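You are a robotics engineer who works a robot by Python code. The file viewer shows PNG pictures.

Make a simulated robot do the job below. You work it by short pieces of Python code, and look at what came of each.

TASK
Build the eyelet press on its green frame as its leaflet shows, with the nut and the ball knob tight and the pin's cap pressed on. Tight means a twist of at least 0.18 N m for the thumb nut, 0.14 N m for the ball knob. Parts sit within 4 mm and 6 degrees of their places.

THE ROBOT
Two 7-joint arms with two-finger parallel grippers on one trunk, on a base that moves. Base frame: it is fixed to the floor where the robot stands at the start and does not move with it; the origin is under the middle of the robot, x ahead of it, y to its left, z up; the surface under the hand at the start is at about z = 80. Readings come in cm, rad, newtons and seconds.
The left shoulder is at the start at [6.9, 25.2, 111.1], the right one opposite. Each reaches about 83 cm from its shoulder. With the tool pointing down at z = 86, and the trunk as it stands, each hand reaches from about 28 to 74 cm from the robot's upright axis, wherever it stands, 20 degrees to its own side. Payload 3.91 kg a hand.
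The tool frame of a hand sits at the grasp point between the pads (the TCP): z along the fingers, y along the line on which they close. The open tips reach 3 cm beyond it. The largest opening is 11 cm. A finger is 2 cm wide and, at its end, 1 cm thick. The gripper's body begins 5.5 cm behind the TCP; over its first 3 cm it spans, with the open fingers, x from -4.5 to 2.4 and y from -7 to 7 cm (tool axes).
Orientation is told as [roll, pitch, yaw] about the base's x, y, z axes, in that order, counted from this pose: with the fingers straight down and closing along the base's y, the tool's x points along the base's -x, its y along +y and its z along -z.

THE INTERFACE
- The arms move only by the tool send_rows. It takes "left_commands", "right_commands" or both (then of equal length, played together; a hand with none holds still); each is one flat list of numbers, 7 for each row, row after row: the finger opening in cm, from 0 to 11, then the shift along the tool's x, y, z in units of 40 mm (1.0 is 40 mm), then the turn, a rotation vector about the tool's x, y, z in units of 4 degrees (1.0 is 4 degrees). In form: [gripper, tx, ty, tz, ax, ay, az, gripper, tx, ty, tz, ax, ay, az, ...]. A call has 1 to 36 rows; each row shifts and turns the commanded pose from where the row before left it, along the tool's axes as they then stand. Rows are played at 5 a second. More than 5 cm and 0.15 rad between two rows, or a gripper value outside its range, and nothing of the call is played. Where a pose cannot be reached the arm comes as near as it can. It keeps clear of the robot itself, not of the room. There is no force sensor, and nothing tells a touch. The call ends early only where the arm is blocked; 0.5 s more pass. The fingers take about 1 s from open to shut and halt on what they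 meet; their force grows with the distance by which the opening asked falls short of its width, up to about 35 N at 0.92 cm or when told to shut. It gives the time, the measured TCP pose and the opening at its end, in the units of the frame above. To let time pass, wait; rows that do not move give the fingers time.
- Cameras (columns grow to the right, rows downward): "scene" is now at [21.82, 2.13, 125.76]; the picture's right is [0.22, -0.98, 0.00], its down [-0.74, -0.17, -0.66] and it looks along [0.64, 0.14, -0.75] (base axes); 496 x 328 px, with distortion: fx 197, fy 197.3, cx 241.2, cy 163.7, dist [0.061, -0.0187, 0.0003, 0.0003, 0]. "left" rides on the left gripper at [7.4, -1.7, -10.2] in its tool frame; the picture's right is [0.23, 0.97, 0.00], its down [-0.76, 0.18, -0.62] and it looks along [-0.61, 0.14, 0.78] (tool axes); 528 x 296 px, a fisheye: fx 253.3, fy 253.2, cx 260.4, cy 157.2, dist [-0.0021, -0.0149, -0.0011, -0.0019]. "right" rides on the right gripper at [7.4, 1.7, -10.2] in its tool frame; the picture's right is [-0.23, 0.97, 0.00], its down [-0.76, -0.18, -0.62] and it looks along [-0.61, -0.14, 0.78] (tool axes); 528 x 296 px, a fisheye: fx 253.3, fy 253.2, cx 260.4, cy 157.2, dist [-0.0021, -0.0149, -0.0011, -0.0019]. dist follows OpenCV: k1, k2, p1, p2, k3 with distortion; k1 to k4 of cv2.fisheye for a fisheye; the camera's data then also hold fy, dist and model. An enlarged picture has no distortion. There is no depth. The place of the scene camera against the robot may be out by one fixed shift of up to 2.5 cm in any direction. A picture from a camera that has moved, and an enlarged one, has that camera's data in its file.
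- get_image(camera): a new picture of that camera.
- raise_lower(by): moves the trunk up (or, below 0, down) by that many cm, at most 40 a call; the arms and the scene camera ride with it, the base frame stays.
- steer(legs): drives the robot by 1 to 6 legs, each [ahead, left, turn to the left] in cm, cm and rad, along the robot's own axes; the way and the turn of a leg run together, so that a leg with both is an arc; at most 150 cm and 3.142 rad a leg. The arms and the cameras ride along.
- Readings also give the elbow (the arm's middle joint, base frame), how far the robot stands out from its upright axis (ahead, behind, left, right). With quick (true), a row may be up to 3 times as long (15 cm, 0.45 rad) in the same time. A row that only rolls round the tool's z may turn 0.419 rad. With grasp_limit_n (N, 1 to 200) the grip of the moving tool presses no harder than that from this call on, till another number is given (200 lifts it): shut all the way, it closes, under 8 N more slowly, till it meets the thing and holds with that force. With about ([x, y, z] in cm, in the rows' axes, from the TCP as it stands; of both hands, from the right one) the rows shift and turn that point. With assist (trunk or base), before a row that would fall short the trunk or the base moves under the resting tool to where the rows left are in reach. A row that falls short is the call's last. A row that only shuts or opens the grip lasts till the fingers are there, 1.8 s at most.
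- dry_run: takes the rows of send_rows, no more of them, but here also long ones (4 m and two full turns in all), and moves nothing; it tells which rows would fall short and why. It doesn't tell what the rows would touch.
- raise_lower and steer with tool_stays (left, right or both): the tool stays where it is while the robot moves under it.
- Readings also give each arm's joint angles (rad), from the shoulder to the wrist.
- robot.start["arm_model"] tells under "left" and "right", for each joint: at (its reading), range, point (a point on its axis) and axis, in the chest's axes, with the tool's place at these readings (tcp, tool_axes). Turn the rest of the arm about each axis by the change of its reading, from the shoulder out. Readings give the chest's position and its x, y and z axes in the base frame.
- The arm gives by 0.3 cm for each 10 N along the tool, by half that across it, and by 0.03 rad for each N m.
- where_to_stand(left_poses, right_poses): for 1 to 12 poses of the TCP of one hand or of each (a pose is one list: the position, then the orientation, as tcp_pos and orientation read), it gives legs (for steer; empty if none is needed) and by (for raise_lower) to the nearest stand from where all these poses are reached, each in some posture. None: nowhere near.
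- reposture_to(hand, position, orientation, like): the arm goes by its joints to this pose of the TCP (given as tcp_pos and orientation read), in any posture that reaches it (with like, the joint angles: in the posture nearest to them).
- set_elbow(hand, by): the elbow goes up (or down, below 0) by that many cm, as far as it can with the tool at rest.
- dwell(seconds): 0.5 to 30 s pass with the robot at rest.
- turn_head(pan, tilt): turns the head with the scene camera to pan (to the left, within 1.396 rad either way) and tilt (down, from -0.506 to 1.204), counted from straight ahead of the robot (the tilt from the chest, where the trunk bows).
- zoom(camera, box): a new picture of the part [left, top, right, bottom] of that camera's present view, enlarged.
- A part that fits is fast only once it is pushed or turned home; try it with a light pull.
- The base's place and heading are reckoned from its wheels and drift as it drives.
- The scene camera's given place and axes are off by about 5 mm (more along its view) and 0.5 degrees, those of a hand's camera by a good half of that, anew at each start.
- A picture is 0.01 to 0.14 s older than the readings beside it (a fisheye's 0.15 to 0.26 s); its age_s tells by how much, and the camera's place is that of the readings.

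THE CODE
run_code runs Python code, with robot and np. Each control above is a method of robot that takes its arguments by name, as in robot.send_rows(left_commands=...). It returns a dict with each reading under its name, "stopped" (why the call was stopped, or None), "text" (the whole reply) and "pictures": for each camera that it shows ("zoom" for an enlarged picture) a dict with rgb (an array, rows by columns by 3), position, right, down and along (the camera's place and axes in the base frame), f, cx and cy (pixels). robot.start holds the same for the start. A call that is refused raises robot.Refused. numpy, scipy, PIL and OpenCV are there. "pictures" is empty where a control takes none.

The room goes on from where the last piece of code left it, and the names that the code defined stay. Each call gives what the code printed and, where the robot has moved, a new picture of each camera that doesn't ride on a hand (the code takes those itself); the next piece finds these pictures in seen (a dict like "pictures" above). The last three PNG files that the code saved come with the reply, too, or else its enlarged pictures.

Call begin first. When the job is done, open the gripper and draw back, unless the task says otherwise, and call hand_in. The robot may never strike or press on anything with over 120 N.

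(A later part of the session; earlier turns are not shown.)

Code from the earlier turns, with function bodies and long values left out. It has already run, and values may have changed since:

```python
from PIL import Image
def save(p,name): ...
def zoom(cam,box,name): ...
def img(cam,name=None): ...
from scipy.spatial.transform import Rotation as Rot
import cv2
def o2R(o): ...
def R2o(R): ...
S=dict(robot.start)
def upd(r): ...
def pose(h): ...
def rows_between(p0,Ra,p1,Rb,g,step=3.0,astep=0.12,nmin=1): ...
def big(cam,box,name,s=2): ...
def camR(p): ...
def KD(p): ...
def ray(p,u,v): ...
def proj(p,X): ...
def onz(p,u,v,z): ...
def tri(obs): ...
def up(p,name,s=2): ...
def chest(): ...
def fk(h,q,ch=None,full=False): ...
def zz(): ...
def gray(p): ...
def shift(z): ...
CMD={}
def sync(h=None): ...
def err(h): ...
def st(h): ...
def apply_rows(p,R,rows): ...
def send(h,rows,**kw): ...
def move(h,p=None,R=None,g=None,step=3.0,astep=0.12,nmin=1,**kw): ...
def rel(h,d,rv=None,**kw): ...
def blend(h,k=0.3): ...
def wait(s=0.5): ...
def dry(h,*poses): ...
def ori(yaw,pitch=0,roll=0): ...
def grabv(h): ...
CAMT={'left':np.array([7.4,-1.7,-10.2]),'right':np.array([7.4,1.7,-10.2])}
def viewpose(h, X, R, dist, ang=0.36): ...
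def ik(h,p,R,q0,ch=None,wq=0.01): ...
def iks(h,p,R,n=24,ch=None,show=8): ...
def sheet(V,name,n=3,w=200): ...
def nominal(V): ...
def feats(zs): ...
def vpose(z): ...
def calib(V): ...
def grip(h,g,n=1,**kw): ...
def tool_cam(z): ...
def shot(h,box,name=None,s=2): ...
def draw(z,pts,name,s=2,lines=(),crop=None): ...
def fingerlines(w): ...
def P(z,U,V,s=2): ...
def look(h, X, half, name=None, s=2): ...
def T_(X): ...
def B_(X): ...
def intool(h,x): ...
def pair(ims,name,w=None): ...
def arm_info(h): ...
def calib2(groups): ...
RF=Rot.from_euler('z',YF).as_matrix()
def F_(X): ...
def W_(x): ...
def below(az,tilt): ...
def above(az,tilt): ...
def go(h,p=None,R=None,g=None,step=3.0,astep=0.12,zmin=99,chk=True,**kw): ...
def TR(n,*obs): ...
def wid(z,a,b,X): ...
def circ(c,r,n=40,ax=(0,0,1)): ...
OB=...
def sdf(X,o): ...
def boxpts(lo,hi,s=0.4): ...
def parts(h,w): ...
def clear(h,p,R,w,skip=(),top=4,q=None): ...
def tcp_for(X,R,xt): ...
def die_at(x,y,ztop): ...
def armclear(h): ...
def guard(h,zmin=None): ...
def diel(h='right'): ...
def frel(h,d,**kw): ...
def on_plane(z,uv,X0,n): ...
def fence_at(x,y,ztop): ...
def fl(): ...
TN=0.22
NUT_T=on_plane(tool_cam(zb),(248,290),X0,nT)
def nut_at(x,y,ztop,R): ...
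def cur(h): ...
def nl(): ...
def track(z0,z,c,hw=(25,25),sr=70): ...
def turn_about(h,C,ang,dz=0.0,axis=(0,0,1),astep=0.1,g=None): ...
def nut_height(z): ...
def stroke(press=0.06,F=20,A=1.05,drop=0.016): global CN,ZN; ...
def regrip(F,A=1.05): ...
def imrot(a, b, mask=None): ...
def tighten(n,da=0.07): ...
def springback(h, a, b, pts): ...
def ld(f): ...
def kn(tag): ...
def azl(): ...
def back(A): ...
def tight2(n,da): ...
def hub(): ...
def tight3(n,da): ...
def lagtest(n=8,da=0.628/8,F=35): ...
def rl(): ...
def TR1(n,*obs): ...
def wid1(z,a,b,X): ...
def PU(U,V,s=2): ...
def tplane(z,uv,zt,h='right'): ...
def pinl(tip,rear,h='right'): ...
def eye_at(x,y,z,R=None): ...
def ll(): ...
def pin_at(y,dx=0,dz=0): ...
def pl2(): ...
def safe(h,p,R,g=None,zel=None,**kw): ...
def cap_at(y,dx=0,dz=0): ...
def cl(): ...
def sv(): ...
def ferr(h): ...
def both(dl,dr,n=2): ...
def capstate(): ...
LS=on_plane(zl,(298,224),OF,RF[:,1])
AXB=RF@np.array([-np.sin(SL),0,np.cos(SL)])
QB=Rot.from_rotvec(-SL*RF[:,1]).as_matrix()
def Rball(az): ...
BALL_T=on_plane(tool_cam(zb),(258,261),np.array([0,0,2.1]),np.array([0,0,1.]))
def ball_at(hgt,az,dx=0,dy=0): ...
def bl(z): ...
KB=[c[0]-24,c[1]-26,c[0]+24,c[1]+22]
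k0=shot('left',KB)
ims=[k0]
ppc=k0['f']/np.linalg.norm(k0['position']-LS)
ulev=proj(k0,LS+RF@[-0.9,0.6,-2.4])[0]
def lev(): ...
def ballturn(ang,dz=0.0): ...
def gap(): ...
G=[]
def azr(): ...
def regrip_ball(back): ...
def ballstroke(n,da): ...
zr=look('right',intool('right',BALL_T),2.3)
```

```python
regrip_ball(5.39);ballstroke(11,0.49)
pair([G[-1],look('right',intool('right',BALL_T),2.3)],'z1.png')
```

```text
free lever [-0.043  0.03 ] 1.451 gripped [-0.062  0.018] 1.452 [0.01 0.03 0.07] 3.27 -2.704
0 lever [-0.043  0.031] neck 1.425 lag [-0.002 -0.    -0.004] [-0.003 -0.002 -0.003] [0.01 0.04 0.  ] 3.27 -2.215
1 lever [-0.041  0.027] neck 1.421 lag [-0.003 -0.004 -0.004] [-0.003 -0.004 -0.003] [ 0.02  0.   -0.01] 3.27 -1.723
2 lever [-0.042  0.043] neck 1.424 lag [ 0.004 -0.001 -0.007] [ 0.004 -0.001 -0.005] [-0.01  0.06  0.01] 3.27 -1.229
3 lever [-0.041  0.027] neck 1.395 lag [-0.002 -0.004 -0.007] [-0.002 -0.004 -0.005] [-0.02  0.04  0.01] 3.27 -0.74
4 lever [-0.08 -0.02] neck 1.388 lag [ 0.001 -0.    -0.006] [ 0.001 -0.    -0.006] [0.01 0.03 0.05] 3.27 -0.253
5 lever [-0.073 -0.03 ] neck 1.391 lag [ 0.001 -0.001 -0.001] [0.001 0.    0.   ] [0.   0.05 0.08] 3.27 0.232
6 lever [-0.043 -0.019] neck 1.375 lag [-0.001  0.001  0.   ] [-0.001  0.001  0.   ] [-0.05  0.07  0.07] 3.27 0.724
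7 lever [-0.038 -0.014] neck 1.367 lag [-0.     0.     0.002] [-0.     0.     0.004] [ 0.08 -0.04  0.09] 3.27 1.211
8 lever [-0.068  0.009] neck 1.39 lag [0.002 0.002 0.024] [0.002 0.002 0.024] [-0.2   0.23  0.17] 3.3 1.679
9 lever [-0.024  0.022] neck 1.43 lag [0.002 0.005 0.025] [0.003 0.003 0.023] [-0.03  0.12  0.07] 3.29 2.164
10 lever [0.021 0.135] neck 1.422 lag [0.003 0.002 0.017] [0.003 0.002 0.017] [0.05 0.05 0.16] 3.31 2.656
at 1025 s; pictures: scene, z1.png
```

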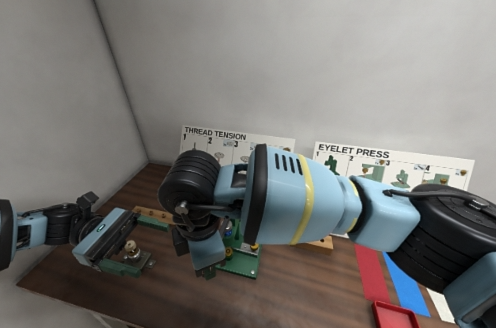

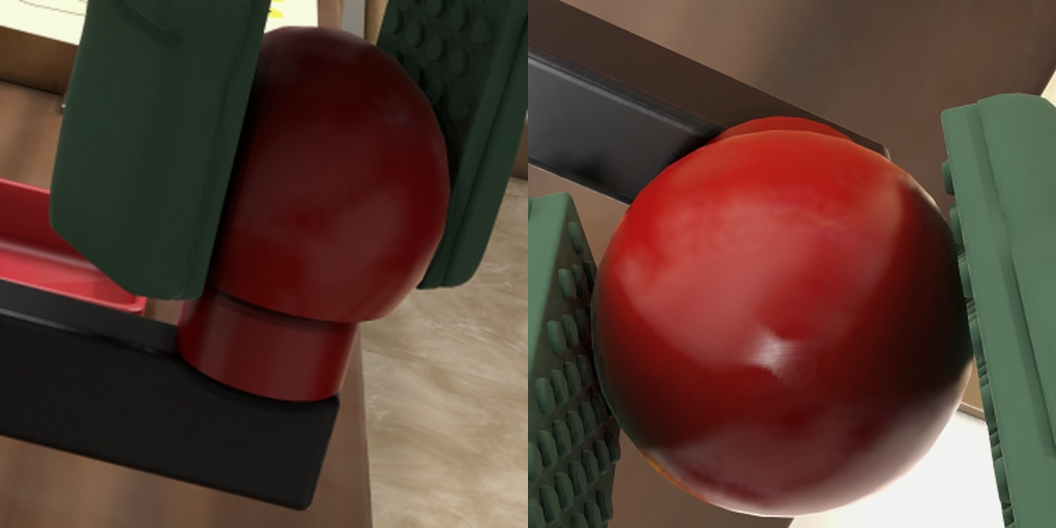

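```python
regrip_ball(1.2);print(np.round(err('right')[1],3))
for i in range(3):
    ballturn(0.02);wait();k,t,g=gap();print(i,'lever',t,'neck',g,'lag',np.round(err('right')[1],3),S['right_grip_width'],S['right_joint angles'][6])
grip('right',4.6,2);wait();print('released',np.round(err('right')[1],3),S['right_joint angles'][6])
rel('right',[0,0,6],step=1);wait();blend('right',0.5)
k,t,g=gap();print(t,g);z=look('left',LS+RF@[0.5,0,0.3],3.2,'z1.png')
```

```text
free lever [-0.035  0.2  ] 1.341 gripped [-0.051 -0.005] 1.363 [ 0.02 -0.13  0.01] 3.29 1.475
[ 0.001 -0.     0.003]
0 lever [-0.037  0.034] neck 1.375 lag [0.005 0.002 0.012] 3.29 1.487
1 lever [-0.04   0.049] neck 1.376 lag [0.007 0.001 0.018] 3.29 1.503
2 lever [-0.041  0.079] neck 1.38 lag [0.005 0.002 0.019] 3.28 1.522
released [ 0.002 -0.003 -0.002] 1.543
[-0.043  0.119] 1.366
at 1037 s; pictures: scene, z1.png
```

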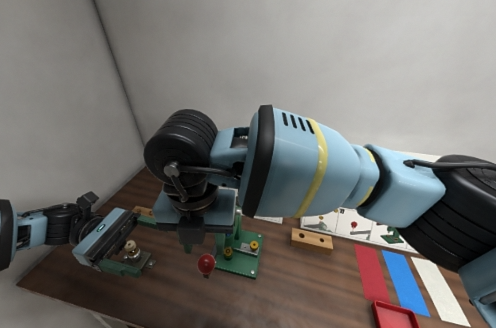

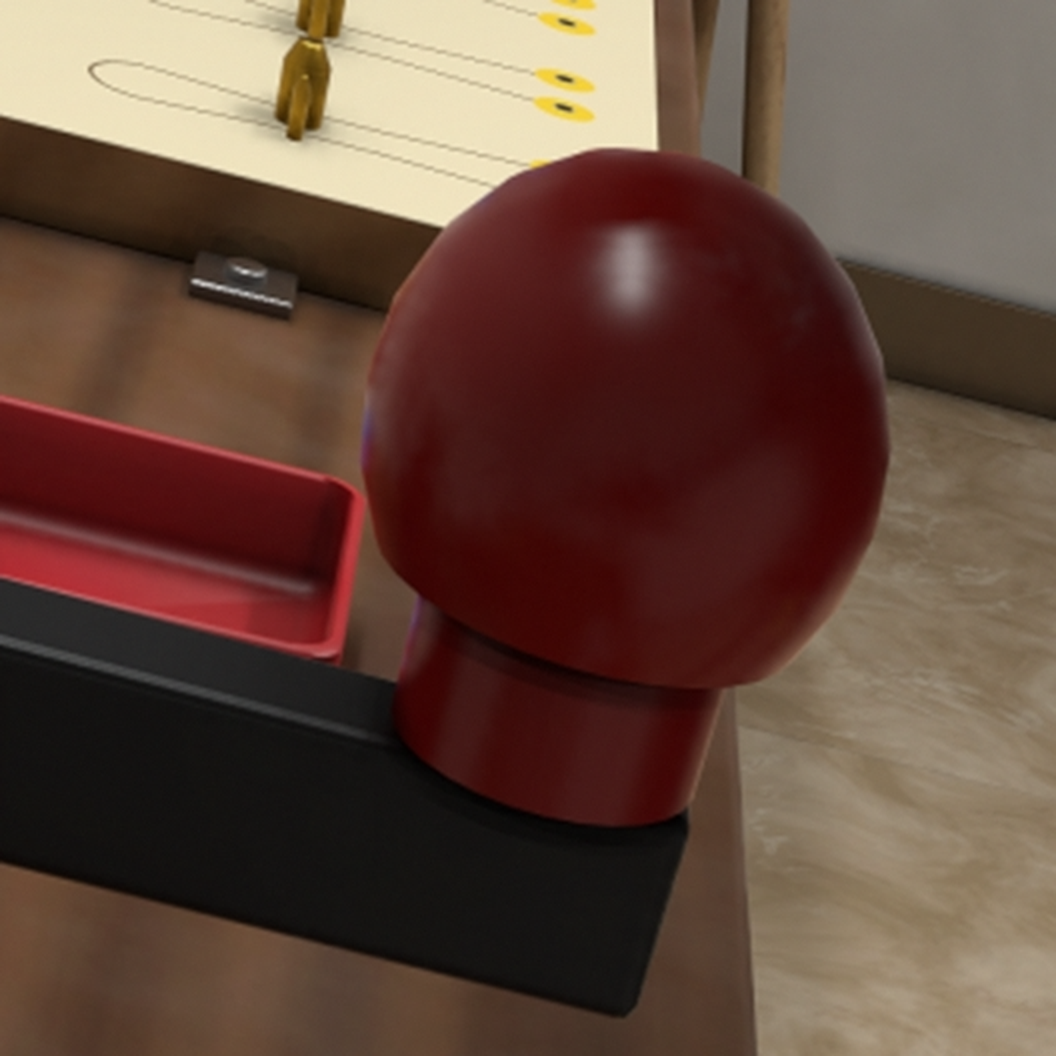

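```python
OB['knob']=('c',[-12.3,0],1.8,97.8,102)
ballturn(-1.9);go('right',W_([-10,-14,110]));go('right',W_([-8,-38,106]),below(-0.8,0.1),g=8);st('right')
Rq=below(np.pi/2-0.05,TN);pq=nut_at(3.81,-7.09,84.15,Rq)
seq=[(W_([-6,18,108]),above(-np.pi/2,0.6)),(W_([0,4,110]),below(np.pi/2,0.0)),(nut_at(3.81,-10,106,Rq),Rq),(nut_at(3.81,-9.5,92,Rq),Rq),(pq+[0,0,2.5],Rq)]
print(dry('left',*seq,(pq,Rq)))
for (p0,Ra),(p1,Rb_) in zip(seq[:-1],seq[1:]):
    print(min(clear('left',p0+(p1-p0)*s,Rot.from_rotvec(s*Rot.from_matrix(Rb_@Ra.T).as_rotvec()).as_matrix()@Ra,3.4,skip=('nut','stud'),top=1)[0] for s in np.linspace(0,1,9)))
print(clear('left',pq,Rq,3.4,skip=('nut','stud'),q=ik('left',pq,Rq,[1.75,0.18,-1.85,1.4,-1.7,1.4,-0.4])[0],top=5))
```

```text
R pos [ 56.18 -14.65 105.97] err [-0.01  0.06 -0.02] [0.003 0.004 0.001] grip 7.99 q [ 1.84  1.   -1.38  2.21 -1.59  1.75 -1.14] elb [ 47. -44. 120.] t 1044.6
every row is in reach
(8.1, 'fing', 'clevis')
(7.21, 'fing', 'clevis')
(4.67, 'motor', 'pinassy')
(1.75, 'motor', 'pinassy')
[(0.39, 'fing', 'fence'), (1.84, 'fing', 'plate'), (2.3, 'motor', 'pinassy'), (2.69, 'motor', 'arm'), (2.69, 'motor', 'clevis')]
at 1045 s; pictures: scene
```

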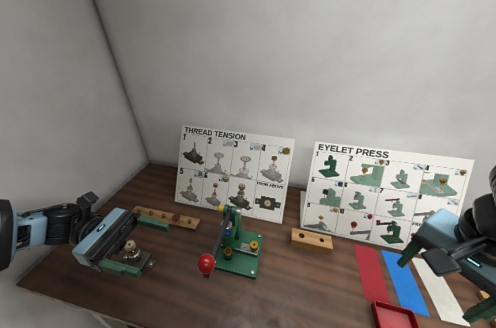

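```python
import inspect
for p,R in seq: print(np.round(F_(p),2), np.round(R[:,2],2))
print(np.round(F_(pq),2), Rq)
look('scene',W_([0,0,90]),18,'final0.png')
```

```text
[ -6.  18. 108.] [ 0.11 -0.55 -0.83]
[ -0.   4. 110.] [ 0.  0. -1.]
[  3.74 -10.61 108.19] [-0.03  0.22 -0.98]
[  3.74 -10.11  94.19] [-0.03  0.22 -0.98]
[ 3.74 -7.7  88.84] [-0.03  0.22 -0.98]
[ 3.74 -7.7  86.34] [[ 1.47765878e-01 -9.88470224e-01 -3.30433201e-02]
 [-9.64645571e-01 -1.51415374e-01  2.15713484e-01]
 [-2.18229623e-01  2.77555756e-17 -9.75897449e-01]]
at 1045 s; pictures: final0.png
```

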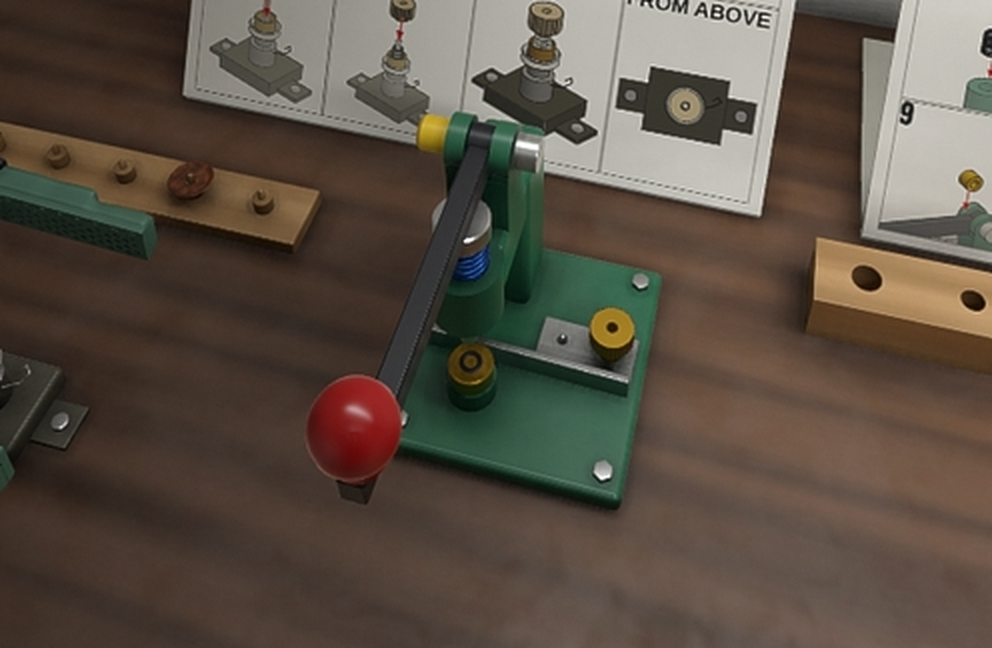

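```python
print(st('left'))
start_left=(CMD['left'][0].copy(),CMD['left'][1].copy())
for p,R in seq[:3]:
    go('left',p,R,g=3.4)
    print(np.round(F_(pose('left')[0]),2), np.round(F_(np.array(S['left_elbow'])),1), clear('left',p,R,3.4,q=S['left_joint angles'])[:3])
```

```text
L pos [ 41.94  36.14 100.  ] err [ 0.06 -0.05 -0.05] [0.006 0.001 0.004] grip 9.03 q [ 1.4   1.42 -1.65  1.89 -0.06  1.06 -2.11] elb [ 12.  61. 117.] t 1044.6
None
[ -6.01  17.92 107.85] [-32.4  44.3 121. ] [(2.99, 'elbow', 'wall'), (4.39, 'forearm', 'wall'), (14.67, 'fing', 'knob')]
[3.0000e-02 4.0500e+00 1.0992e+02] [-15.4  30.5 127. ] [(8.1, 'fing', 'clevis'), (8.4, 'fing', 'pinassy'), (8.63, 'fing', 'lever')]
[  3.68 -10.58 107.94] [-10.7  12.7 127.7] [(7.71, 'body', 'leaflets'), (8.81, 'fing', 'leaflets'), (9.14, 'fing', 'pinassy')]
at 1051 s; pictures: scene
```

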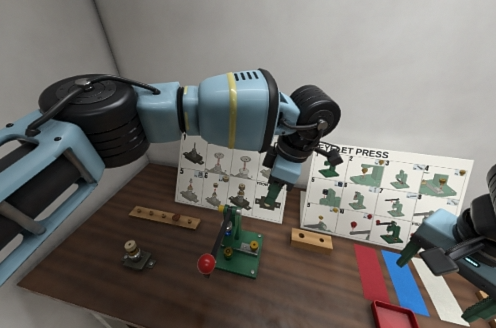

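```python
for p,R in seq[3:]:
    safe('left',p,R,g=3.4,step=2.0)
    print(np.round(F_(pose('left')[0]),2), np.round(F_(np.array(S['left_elbow'])),1), clear('left',p,R,3.4,q=S['left_joint angles'])[:4])
wait()
look('left',W_([3.81,-7.09,84.15]),5,'nutchk.png')
```

```text
[  3.78 -10.07  94.31] [ -9.7  12.5 120. ] [(4.67, 'motor', 'pinassy'), (5.49, 'motor', 'clevis'), (5.61, 'body', 'leaflets'), (6.19, 'body', 'pinassy')]
[ 3.71 -7.69 88.87] [-10.1  13.9 117. ] [(1.63, 'fing', 'nut'), (1.75, 'motor', 'pinassy'), (2.69, 'motor', 'clevis'), (2.89, 'fing', 'fence')]
at 1057 s; pictures: scene, nutchk.png
```

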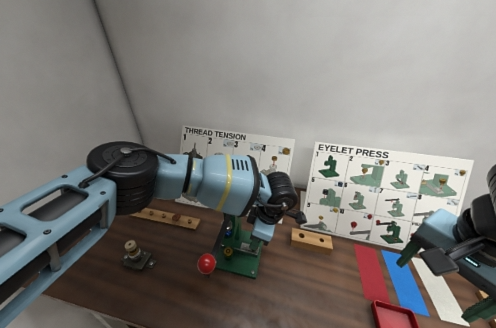

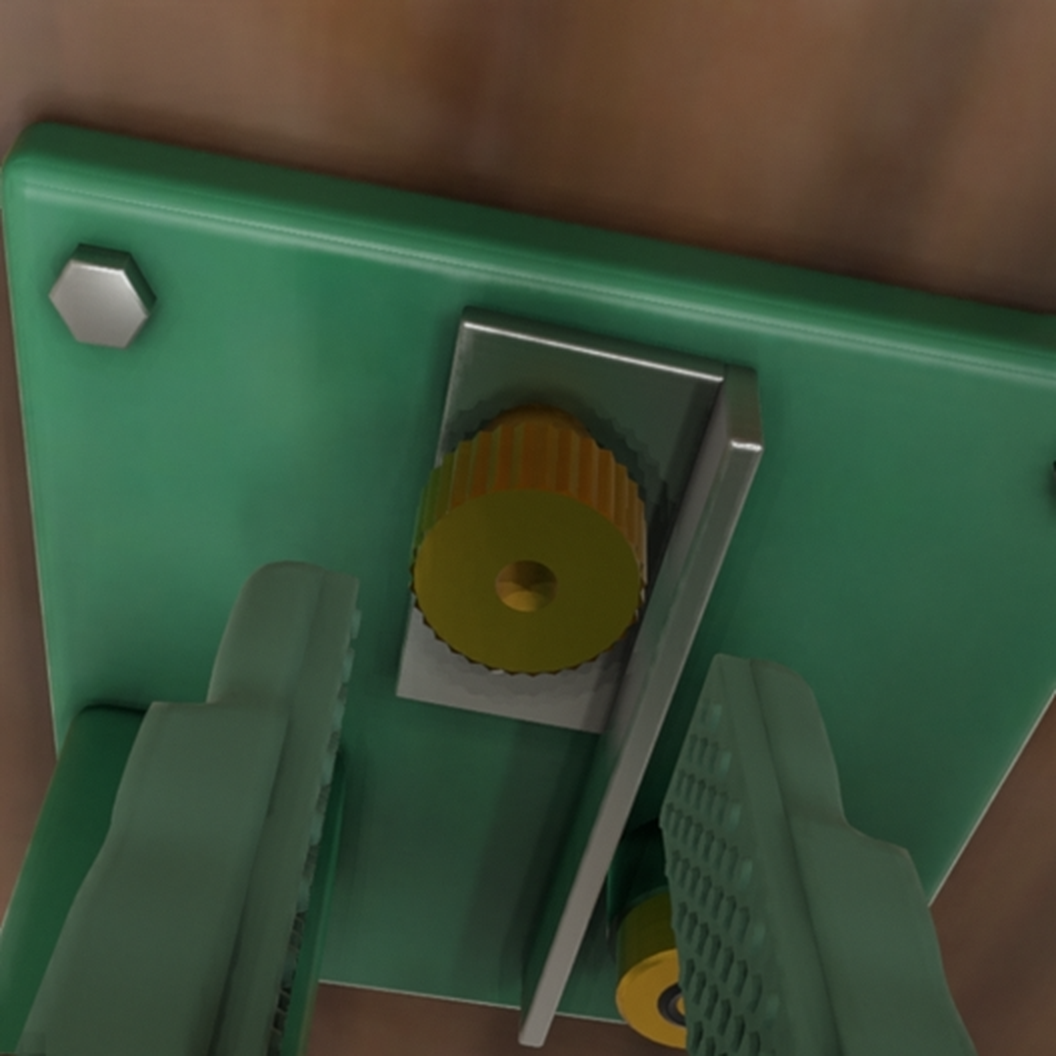

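```python
move('left',pq,step=1.0); wait()
print('err',np.round(err('left')[0],2),np.round(err('left')[1],4), clear('left',pq,Rq,3.4,skip=('nut',),q=S['left_joint angles'])[:4])
e_free=err('left')[1].copy()
print('w',grip('left',0,2,grasp_limit_n=35)); wait()
print('gripped',np.round(err('left')[0],2),np.round(err('left')[1],4),S['left_grip_width'])
z0=look('left',W_([3.81,-7.09,84.15]),3,'n0.png')
for i in range(4):
    turn_about('left',CMD['left'][0]+CMD['left'][1]@NUT_T,-0.02); wait()
    print(i,np.round(err('left')[0],2),np.round(err('left')[1],4),round(S['left_grip_width'],3))
z1=look('left',W_([3.81,-7.09,84.15]),3,'n1.png')
```

```text
err [ 0.   -0.05  0.05] [-0.0008  0.0051 -0.0002] [(0.39, 'fing', 'fence'), (1.45, 'fing', 'stud'), (1.84, 'fing', 'plate'), (2.3, 'motor', 'pinassy')]
w 2.39
gripped [ 0.01 -0.04  0.05] [-0.0008  0.0051 -0.0022] 2.39
0 [ 0.02 -0.03  0.05] [0.0019 0.0005 0.0037] 2.39
1 [ 0.02 -0.02  0.05] [0.0016 0.0034 0.0054] 2.39
2 [ 0.02 -0.02  0.05] [0.0009 0.0013 0.0109] 2.39
3 [ 0.01 -0.01  0.05] [0.0008 0.0023 0.0091] 2.39
at 1064 s; pictures: scene, n0.png, n1.png
```

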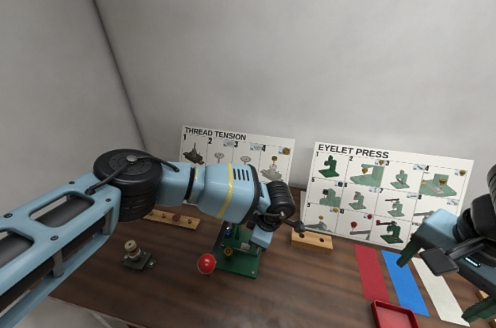

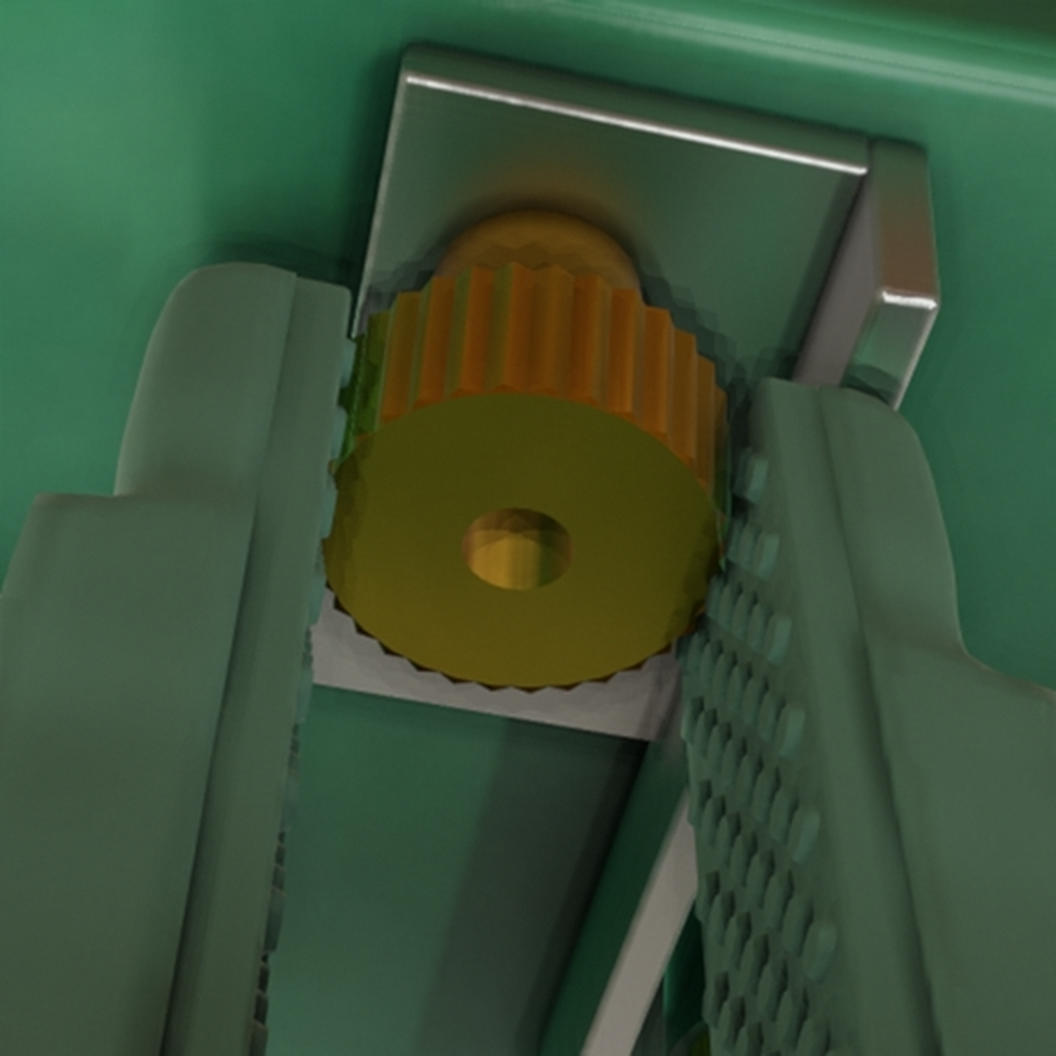

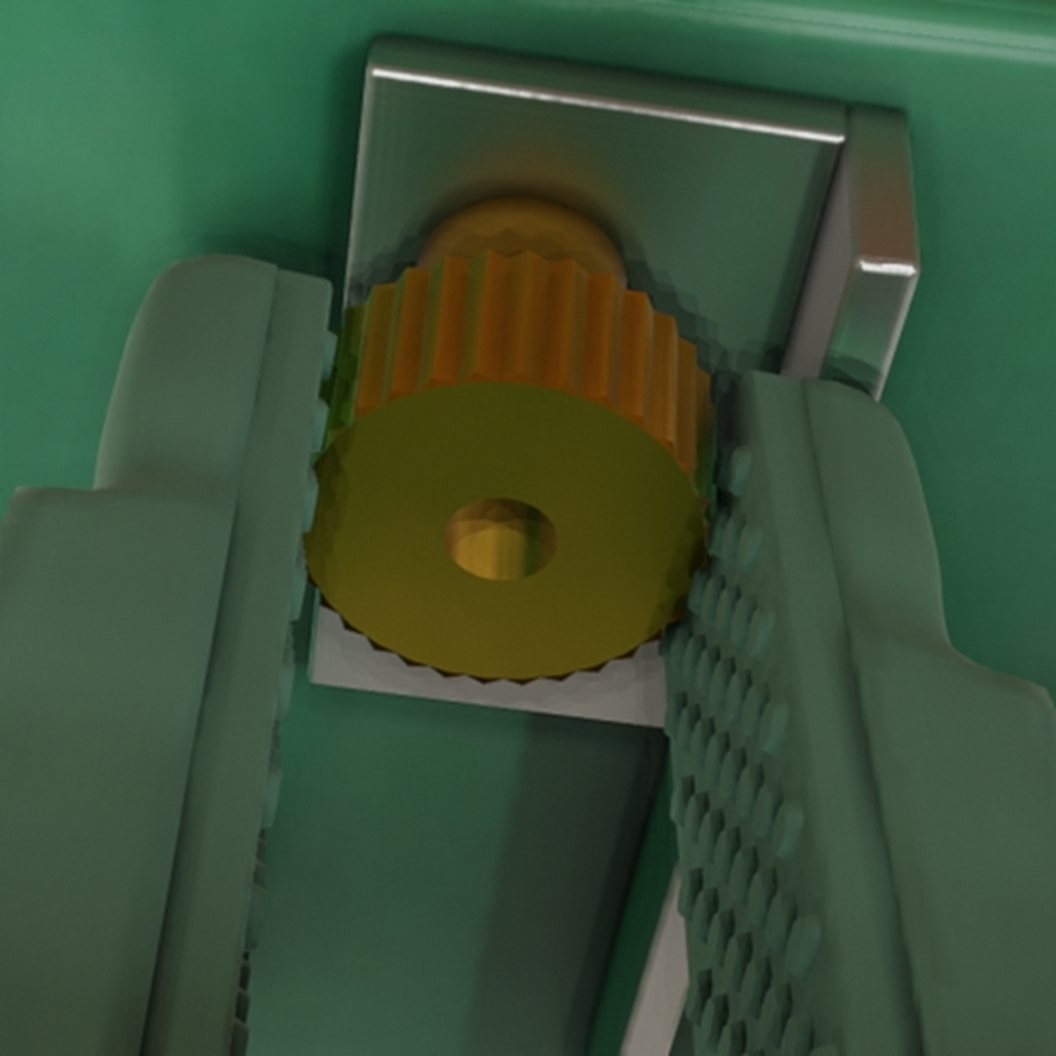

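```python
p=img('left'); c=proj(p,W_([3.81,-7.09,84.15]))[0]; box=[c[0]-36,c[1]-44,c[0]+36,c[1]+28]
ims=[]; 
def snap():
    z=shot('left',box,None,1); return z
zs=[snap()]; angs=[Rot.from_matrix(pose('left')[1]@Rq.T).as_rotvec()[2]]
for i in range(5):
    turn_about('left',CMD['left'][0]+CMD['left'][1]@NUT_T,-0.03); wait()
    zs.append(snap()); angs.append(Rot.from_matrix(pose('left')[1]@Rq.T).as_rotvec()[2])
    print(i,np.round(err('left')[0],2),np.round(err('left')[1],4),round(S['left_grip_width'],3),round(angs[-1],3), clear('left',*CMD['left'],2.4,skip=('nut',),q=S['left_joint angles'])[:3])
H,W=zs[0]['rgb'].shape[:2]; print(H,W)
strip=np.vstack([cv2.resize(z['rgb'][int(H*0.25):int(H*0.55)],None,fx=2,fy=1.2,interpolation=cv2.INTER_CUBIC) for z in zs])
Image.fromarray(strip).save('strip.png')
```

```text
0 [ 0.01 -0.01  0.05] [ 0.001  -0.0007  0.0115] 2.39 -0.099 [(0.4, 'fing', 'fence'), (0.98, 'fing', 'stud'), (1.84, 'fing', 'plate')]
1 [0.07 0.07 0.03] [0.002  0.0003 0.0117] 2.39 -0.128 [(0.4, 'fing', 'fence'), (0.98, 'fing', 'stud'), (1.84, 'fing', 'plate')]
2 [0.07 0.07 0.03] [ 0.001  -0.0017  0.0103] 2.4 -0.16 [(0.4, 'fing', 'fence'), (0.98, 'fing', 'stud'), (1.84, 'fing', 'plate')]
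3 [0.07 0.06 0.03] [ 0.0038 -0.0038  0.0128] 2.4 -0.187 [(0.4, 'fing', 'fence'), (0.98, 'fing', 'stud'), (1.84, 'fing', 'plate')]
4 [0.   0.09 0.06] [-0.0018  0.0023  0.0061] 2.38 -0.224 [(0.4, 'fing', 'fence'), (0.98, 'fing', 'stud'), (1.84, 'fing', 'plate')]
528 528
at 1069 s; pictures: scene, strip.png
```

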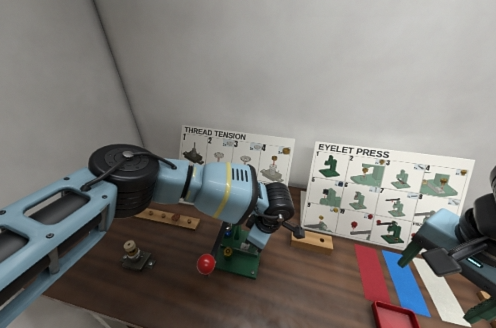

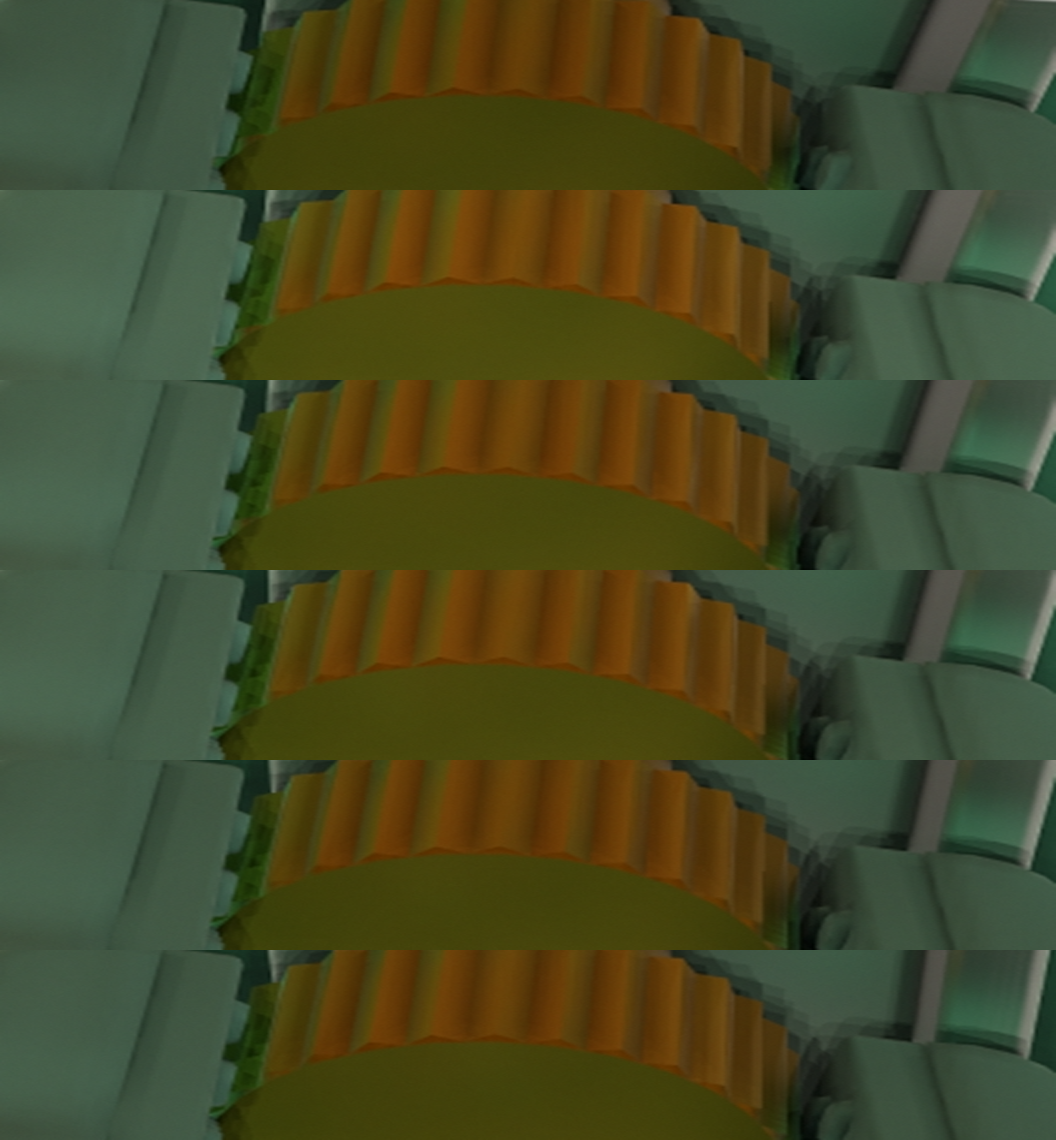

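```python
e1=err('left')[1].copy(); zA=snap()
grip('left',3.2,2); wait()
e2=err('left')[1].copy(); zB=snap()
print('lag before/after opening',np.round(e1,4),np.round(e2,4))
from scipy.ndimage import map_coordinates
def topfit(z):
    # centre of the top face from its olive colour
    im=z['rgb'].astype(float); r,g,b=im[...,0],im[...,1],im[...,2]
    return im
def profile(z,C,zz,r=1.17):
    cam=z['position']; a0=np.arctan2(*(cam-C)[[1,0]])
    th=a0+np.linspace(-0.75,0.75,301)
    P=np.c_[C[0]+r*np.cos(th),C[1]+r*np.sin(th),np.full_like(th,zz)]
    u=proj(z,P); im=z['rgb'].astype(float)
    v=map_coordinates(im[...,0]/(im[...,1]+1),[u[:,1],u[:,0]],order=1)
    return th,v,u
C=W_([3.81,-7.09,84.15])
def hole(z):
    im=z['rgb'].astype(float); u=proj(z,C)[0]; return u
def circ(C,zz,r): 
    t=np.linspace(0,2*np.pi,60); return np.c_[C[0]+r*np.cos(t),C[1]+r*np.sin(t),np.full_like(t,zz)]
a=draw(z0,[C],None,1,lines=[circ(C,84.15,1.17),circ(C,83.6,1.17)]); b=draw(zB,[C],None,1,lines=[circ(C,84.15,1.17),circ(C,83.6,1.17)])
Image.fromarray(np.hstack([a,b])).save('c.png')
```

```text
lag before/after opening [-0.0018  0.0023  0.0061] [-0.0018  0.0023  0.0061]
at 1070 s; pictures: scene, c.png
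```

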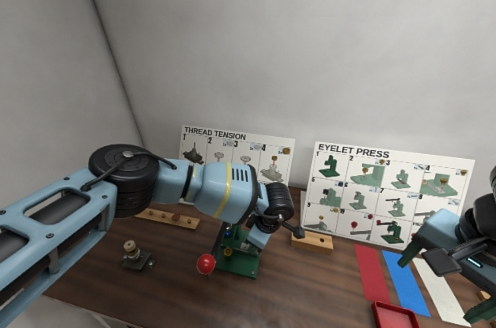

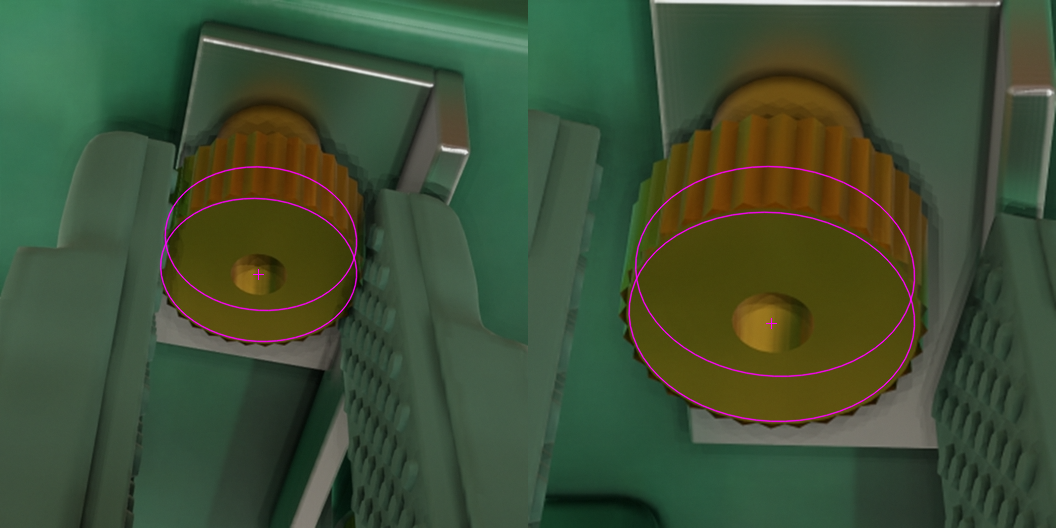

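```python
def rectify(z,C,zz,half=1.6,n=320):
    g=np.linspace(-half,half,n); X,Y=np.meshgrid(g,g)
    P=np.c_[C[0]+X.ravel(),C[1]-Y.ravel(),np.full(n*n,zz)]
    u=proj(z,P).astype(np.float32).reshape(n,n,2)
    return cv2.remap(z['rgb'],u[...,0],u[...,1],cv2.INTER_CUBIC)
def phase(z):
    th,v,u=profile(z,C,83.75,1.21)
    v=v-np.polyval(np.polyfit(th-th.mean(),v,3),th-th.mean()); w=np.hanning(len(v))
    out={N:np.sum(w*v*np.exp(-1j*N*th)) for N in (24,26,28,30,32,36)}
    return out,th,v
L=[z0,z1]+zs+[zA,zB]
for i,z in enumerate(L):
    o,th,v=phase(z); print(i,{N:round(abs(x),2) for N,x in o.items()}, 'ph30',round(-np.angle(o[30])/30,3),'ph32',round(-np.angle(o[32])/32,3),'cam az',round(th.mean(),3))
Image.fromarray(np.vstack([np.hstack([rectify(z,C,84.15) for z in L[:5]]),np.hstack([rectify(z,C,84.15) for z in L[5:]])])).save('rect.png')
```

```text
0 {24: np.float64(9.57), 26: np.float64(12.86), 28: np.float64(12.76), 30: np.float64(8.74), 32: np.float64(4.72), 36: np.float64(8.71)} ph30 0.032 ph32 -0.018 cam az -1.259
1 {24: np.float64(8.75), 26: np.float64(11.77), 28: np.float64(11.41), 30: np.float64(7.06), 32: np.float64(3.07), 36: np.float64(8.63)} ph30 -0.001 ph32 -0.041 cam az -1.335
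2 {24: np.float64(9.98), 26: np.float64(13.14), 28: np.float64(12.54), 30: np.float64(7.69), 32: np.float64(3.37), 36: np.float64(9.65)} ph30 -0.005 ph32 -0.045 cam az -1.335
3 {24: np.float64(9.93), 26: np.float64(12.48), 28: np.float64(11.58), 30: np.float64(6.8), 32: np.float64(2.58), 36: np.float64(8.48)} ph30 -0.018 ph32 -0.054 cam az -1.365
4 {24: np.float64(9.05), 26: np.float64(11.78), 28: np.float64(11.16), 30: np.float64(6.48), 32: np.float64(0.57), 36: np.float64(8.24)} ph30 -0.02 ph32 -0.031 cam az -1.392
5 {24: np.float64(9.03), 26: np.float64(11.39), 28: np.float64(10.63), 30: np.float64(6.06), 32: np.float64(0.64), 36: np.float64(8.14)} ph30 -0.039 ph32 -0.008 cam az -1.423
6 {24: np.float64(8.95), 26: np.float64(11.3), 28: np.float64(10.62), 30: np.float64(6.25), 32: np.float64(0.98), 36: np.float64(7.8)} ph30 -0.06 ph32 0.001 cam az -1.453
7 {24: np.float64(8.33), 26: np.float64(10.86), 28: np.float64(10.4), 30: np.float64(6.27), 32: np.float64(0.42), 36: np.float64(7.61)} ph30 -0.1 ph32 -0.029 cam az -1.486
8 {24: np.float64(8.02), 26: np.float64(10.36), 28: np.float64(9.69), 30: np.float64(5.4), 32: np.float64(0.89), 36: np.float64(7.76)} ph30 -0.101 ph32 -0.07 cam az -1.486
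9 {24: np.float64(8.27), 26: np.float64(10.69), 28: np.float64(10.09), 30: np.float64(5.81), 32: np.float64(0.89), 36: np.float64(7.8)} ph30 -0.1 ph32 -0.053 cam az -1.486
at 1070 s; pictures: rect.png
```

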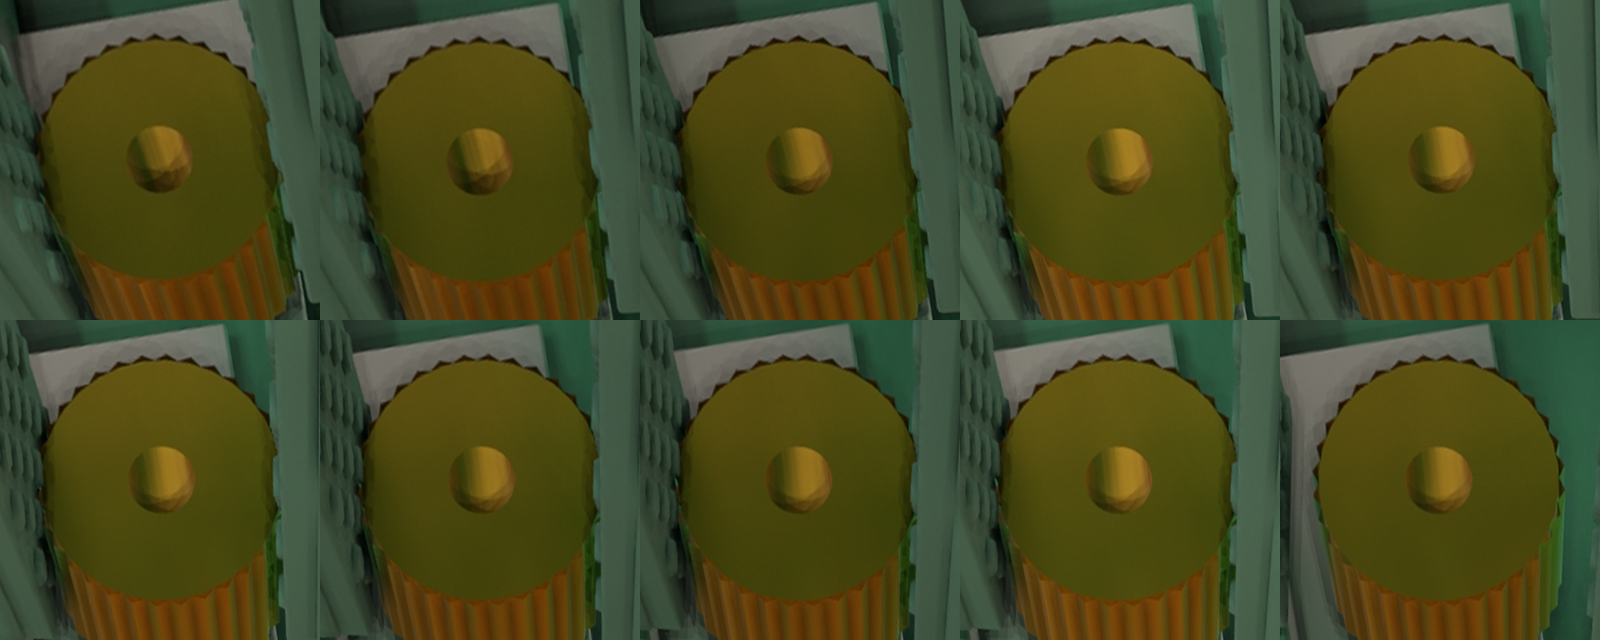

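```python
grip('left',3.4,1)
move('left',CMD['left'][0]+np.array([0,0,2.5]),step=1.0)
for p,R in seq[::-1][:3]:
    go('left',p,R,g=3.4,step=2.0)
    print(np.round(F_(pose('left')[0]),2), np.round(F_(np.array(S['left_elbow'])),1), clear('left',p,R,3.4,q=S['left_joint angles'])[:3])
print(OB)
st('right')
```

```text
[ 3.82 -7.8  88.91] [-10.   14.  117.4] [(1.63, 'fing', 'nut'), (1.75, 'motor', 'pinassy'), (2.69, 'motor', 'clevis')]
[ 3.76 -9.98 94.21] [ -9.8  12.3 119.8] [(4.67, 'motor', 'pinassy'), (5.49, 'motor', 'clevis'), (5.61, 'body', 'leaflets')]
[  3.68 -10.56 108.28] [-10.4  12.7 127.5] [(7.71, 'body', 'leaflets'), (8.81, 'fing', 'leaflets'), (9.14, 'fing', 'pinassy')]
{'table': ('b', [-19.5, -200, 70], [40, 54, 80.05]), 'plate': ('b', [-3.9, -9.1, 80], [9.9, 4.5, 81.35]), 'column': ('b', [5.6, -1.8, 80], [9.8, 1.8, 93]), 'arm': ('b', [0, -1.75, 89.4], [6, 1.75, 93]), 'head': ('c', [0, 0], 1.9, 89.4, 93), 'clevis': ('b', [2.3, -1.75, 93], [4.9, 1.75, 99.0]), 'socket': ('c', [0, 0], 1.4, 81, 82.85), 'stud': ('c', [3.81, -7.09], 0.3, 81, 82.9), 'leaflets': ('b', [16.0, -66, 80], [30, 42, 108]), 'wall': ('b', [-100, 54.6, 0], [100, 70, 200]), 'block': ('b', [9.3, -30, 80], [13.5, -18, 83.7]), 'tension': ('c', [-7.04, 25.79], 1.8, 80, 88.7), 'tensionbase': ('b', [-9.6, 22, 80], [-4, 29.3, 81.7]), 'tray': ('b', [-13, -42, 80], [-1, -30, 82.5]), 'die': ('c', [0, 0], 1.2, 82, 84.1), 'fence': ('b', [1.6, -8.6, 81], [2.0, 2.9, 82.8]), 'nut': ('c', [3.81, -7.09], 1.25, 81.5, 84.2), 'frog': ('b', [-22, -95, 80], [1, -62, 82.5]), 'spring': ('c', [0, 0], 1.2, 93, 95.2), 'ram': ('c', [0, 0], 1.4, 85.5, 96.5), 'lever': ('b', [-13.6, -0.65, 95.6], [4.7, 0.65, 98.7]), 'lstud': ('c', [-12.4, 0], 0.5, 96, 99), 'pinassy': ('b', [2.7, -2.9, 96.7], [4.55, 3.4, 98.6]), 'knob': ('c',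 [-12.3, 0], 1.8, 97.8, 102)}
R pos [ 56.18 -14.62 105.96] err [-0.01  0.09 -0.03] [ 0.002  0.004 -0.001] grip 7.99 q [ 1.87  1.   -1.41  2.21 -1.58  1.74 -1.13] elb [ 47. -43. 121.] t 1075.5
at 1075 s; pictures: scene
```

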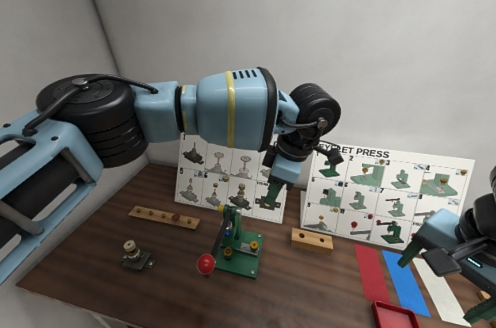

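```python
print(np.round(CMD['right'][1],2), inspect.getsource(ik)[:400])
for az in (-1.6,-1.9,-2.2):
  for tilt in (0.8,0.95):
    R=below(az,tilt); d=np.array([np.cos(az),np.sin(az),0])
    p=W_(np.array([3.81,-7.09,88.0])+d*9.5)
    hi=p+np.array([0,0,9])+RF@d*3
    t=dry('right',(hi,R),(p,R))
    q,e=ik('right',p,R,S['right_joint angles'])
    cam=F_(p+R@CAMT['right'])
    print(az,tilt,np.round(cam,1),'rot',round(np.linalg.norm(Rot.from_matrix(R@CMD['right'][1].T).as_rotvec()),2),t[:90],clear('right',p,R,8,q=q)[:3])
```

```text
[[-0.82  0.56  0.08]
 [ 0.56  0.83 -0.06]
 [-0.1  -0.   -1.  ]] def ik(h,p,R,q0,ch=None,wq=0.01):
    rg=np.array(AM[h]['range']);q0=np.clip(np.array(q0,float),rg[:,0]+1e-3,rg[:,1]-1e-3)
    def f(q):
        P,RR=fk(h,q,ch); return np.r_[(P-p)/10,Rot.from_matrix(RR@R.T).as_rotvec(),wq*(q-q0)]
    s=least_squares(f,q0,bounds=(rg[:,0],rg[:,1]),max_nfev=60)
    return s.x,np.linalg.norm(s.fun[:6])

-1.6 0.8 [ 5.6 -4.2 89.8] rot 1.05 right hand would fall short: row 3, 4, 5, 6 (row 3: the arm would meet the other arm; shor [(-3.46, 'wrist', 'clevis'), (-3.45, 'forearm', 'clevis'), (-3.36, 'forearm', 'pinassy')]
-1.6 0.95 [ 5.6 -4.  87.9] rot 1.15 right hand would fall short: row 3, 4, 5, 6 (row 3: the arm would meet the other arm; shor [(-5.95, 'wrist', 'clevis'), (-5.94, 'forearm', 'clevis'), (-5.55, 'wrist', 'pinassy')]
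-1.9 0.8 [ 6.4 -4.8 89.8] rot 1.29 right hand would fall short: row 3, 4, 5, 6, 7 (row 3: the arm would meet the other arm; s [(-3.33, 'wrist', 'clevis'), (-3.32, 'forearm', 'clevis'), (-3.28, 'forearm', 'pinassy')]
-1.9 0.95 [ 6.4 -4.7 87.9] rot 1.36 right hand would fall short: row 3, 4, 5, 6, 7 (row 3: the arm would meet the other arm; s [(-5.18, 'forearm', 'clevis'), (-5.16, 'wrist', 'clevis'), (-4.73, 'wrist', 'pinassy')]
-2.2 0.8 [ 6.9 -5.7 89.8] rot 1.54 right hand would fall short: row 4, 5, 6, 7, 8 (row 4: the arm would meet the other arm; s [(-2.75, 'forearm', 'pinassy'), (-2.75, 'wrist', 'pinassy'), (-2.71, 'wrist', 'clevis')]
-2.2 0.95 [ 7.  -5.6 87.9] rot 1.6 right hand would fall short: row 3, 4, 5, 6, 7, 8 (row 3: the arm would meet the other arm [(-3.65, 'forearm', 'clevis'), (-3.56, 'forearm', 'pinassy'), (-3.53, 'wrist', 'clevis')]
at 1075 s; pictures: scene
```

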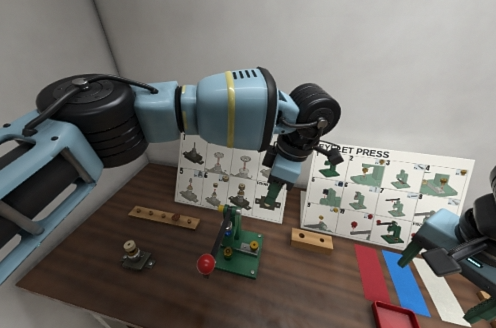

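```python
for p,R in [seq[1],seq[0]]:
    go('left',p,R,g=3.4)
    print(np.round(F_(pose('left')[0]),2), np.round(F_(np.array(S['left_elbow'])),1), clear('left',p,R,3.4,q=S['left_joint angles'])[:2])
for az in (1.0,1.25,1.5):
  for tilt in (0.8,0.95):
    R=below(az,tilt); d=-np.array([np.cos(az),np.sin(az),0])
    p=W_(np.array([3.81,-7.09,88.0])+d*9.5)
    hi=p+np.array([0,0,10])+RF@d*3
    t=dry('right',(hi,R),(p,R))
    q,e=ik('right',p,R,S['right_joint angles'])
    cam=F_(p+R@CAMT['right'])
    print(az,tilt,np.round(cam,1),'rot',round(np.linalg.norm(Rot.from_matrix(R@CMD['right'][1].T).as_rotvec()),2),t[:200],np.round(q,2),round(e,3),clear('right',p,R,8,q=q)[:3])
```

```text
[-8.0000e-02  4.0400e+00  1.0989e+02] [-15.8  30.5 126.7] [(8.1, 'fing', 'clevis'), (8.4, 'fing', 'pinassy')]
[ -6.08  18.11 108.  ] [-32.7  44.4 121. ] [(2.88, 'elbow', 'wall'), (4.28, 'forearm', 'wall')]
1.0 0.8 [ -9.5 -24.7  89.8] rot 1.89 every row is in reach [ 1.63  0.61 -1.89  1.94 -2.56  0.56 -2.3 ] 0.0 [(4.44, 'fing', 'plate'), (5.14, 'fing', 'table'), (5.94, 'cam', 'tray')]
1.0 0.95 [ -9.6 -24.8  87.9] rot 1.94 every row is in reach [ 1.51  0.66 -1.82  1.94 -2.82  0.47 -2.19] 0.0 [(4.14, 'cam', 'tray'), (4.48, 'fing', 'plate'), (5.15, 'cam', 'table')]
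1.25 0.8 [ -4.7 -27.4  89.8] rot 2.12 every row is in reach [ 1.82  0.56 -2.1   1.78 -1.88  0.24 -3.  ] 0.001 [(3.99, 'fing', 'block'), (4.92, 'cam', 'tray'), (5.14, 'fing', 'table')]
1.25 0.95 [ -4.8 -27.5  87.9] rot 2.16 every row is in reach [ 1.81  0.58 -2.16  1.77 -2.66  0.03 -2.26] 0.0 [(2.84, 'cam', 'tray'), (4.16, 'fing', 'block'), (5.15, 'cam', 'table')]
1.5 0.8 [  0.6 -28.9  89.8] rot 2.35 right hand would fall short: row 7, 8, 9, 10 (row 7: joint 7 at its end (1 is at the shoulder); short by 1.9 cm and 0.192 rad; another posture of the arm reaches the last pose; with assist the robot l [ 2.05  0.33 -2.48  1.55 -2.86 -0.32 -1.94] 0.0 [(3.05, 'fing', 'block'), (4.9, 'cam', 'tray'), (5.14, 'fing', 'table')]
1.5 0.95 [  0.6 -29.   87.9] rot 2.38 right hand would fall short: row 7, 8, 9, 10 (row 7: joint 7 at its end (1 is at the shoulder); short by 2.2 cm and 0.244 rad; another posture of the arm reaches the last pose; with assist the robot l [ 1.92  0.44 -2.34  1.53 -2.86 -0.37 -2.06] 0.0 [(2.85, 'cam', 'tray'), (3.32, 'fing', 'block'), (5.15, 'cam', 'table')]
at 1079 s; pictures: scene
```

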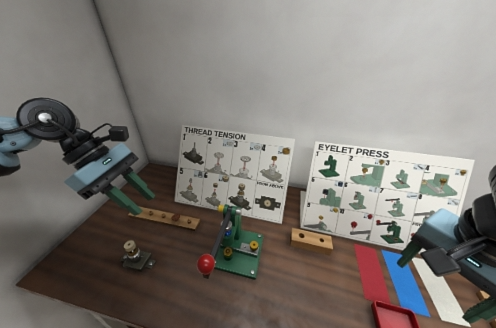

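```python
park_right=(CMD['right'][0].copy(),CMD['right'][1].copy())
az=1.05;R=below(az,0.85); d=-np.array([np.cos(az),np.sin(az),0])
pv=W_(np.array([3.81,-7.09,88.0])+d*9.5); Rv=R
h1=W_([-5,-26,103]); h2=pv+np.array([0,0,7])+RF@d*2
print(dry('right',(h1,R),(h2,R),(pv,R)))
for p in (h1,h2,pv):
    go('right',p,R,step=2.5)
    print(np.round(F_(pose('right')[0]),2), np.round(F_(np.array(S['right_elbow'])),1), clear('right',p,R,8,q=S['right_joint angles'])[:3])
wait()
zn=look('right',W_([3.81,-7.09,82.8]),3.2,'side.png')
zw=look('right',W_([2,-2,89]),13,'sidew.png')
```

```text
every row is in reach
[ -4.94 -26.02 102.9 ] [-25.7 -65.9 116.5] [(15.21, 'fing', 'leaflets'), (16.55, 'body', 'leaflets'), (18.04, 'fing', 'tray')]
[ -1.79 -16.96  95.15] [-19.1 -58.5 110.8] [(10.51, 'fing', 'block'), (11.1, 'fing', 'head'), (11.22, 'cam', 'tray')]
[ -1.12 -15.28  88.1 ] [-18.9 -55.8 106.9] [(4.61, 'fing', 'plate'), (4.97, 'cam', 'tray'), (5.22, 'fing', 'table')]
at 1086 s; pictures: scene, side.png, sidew.png
```

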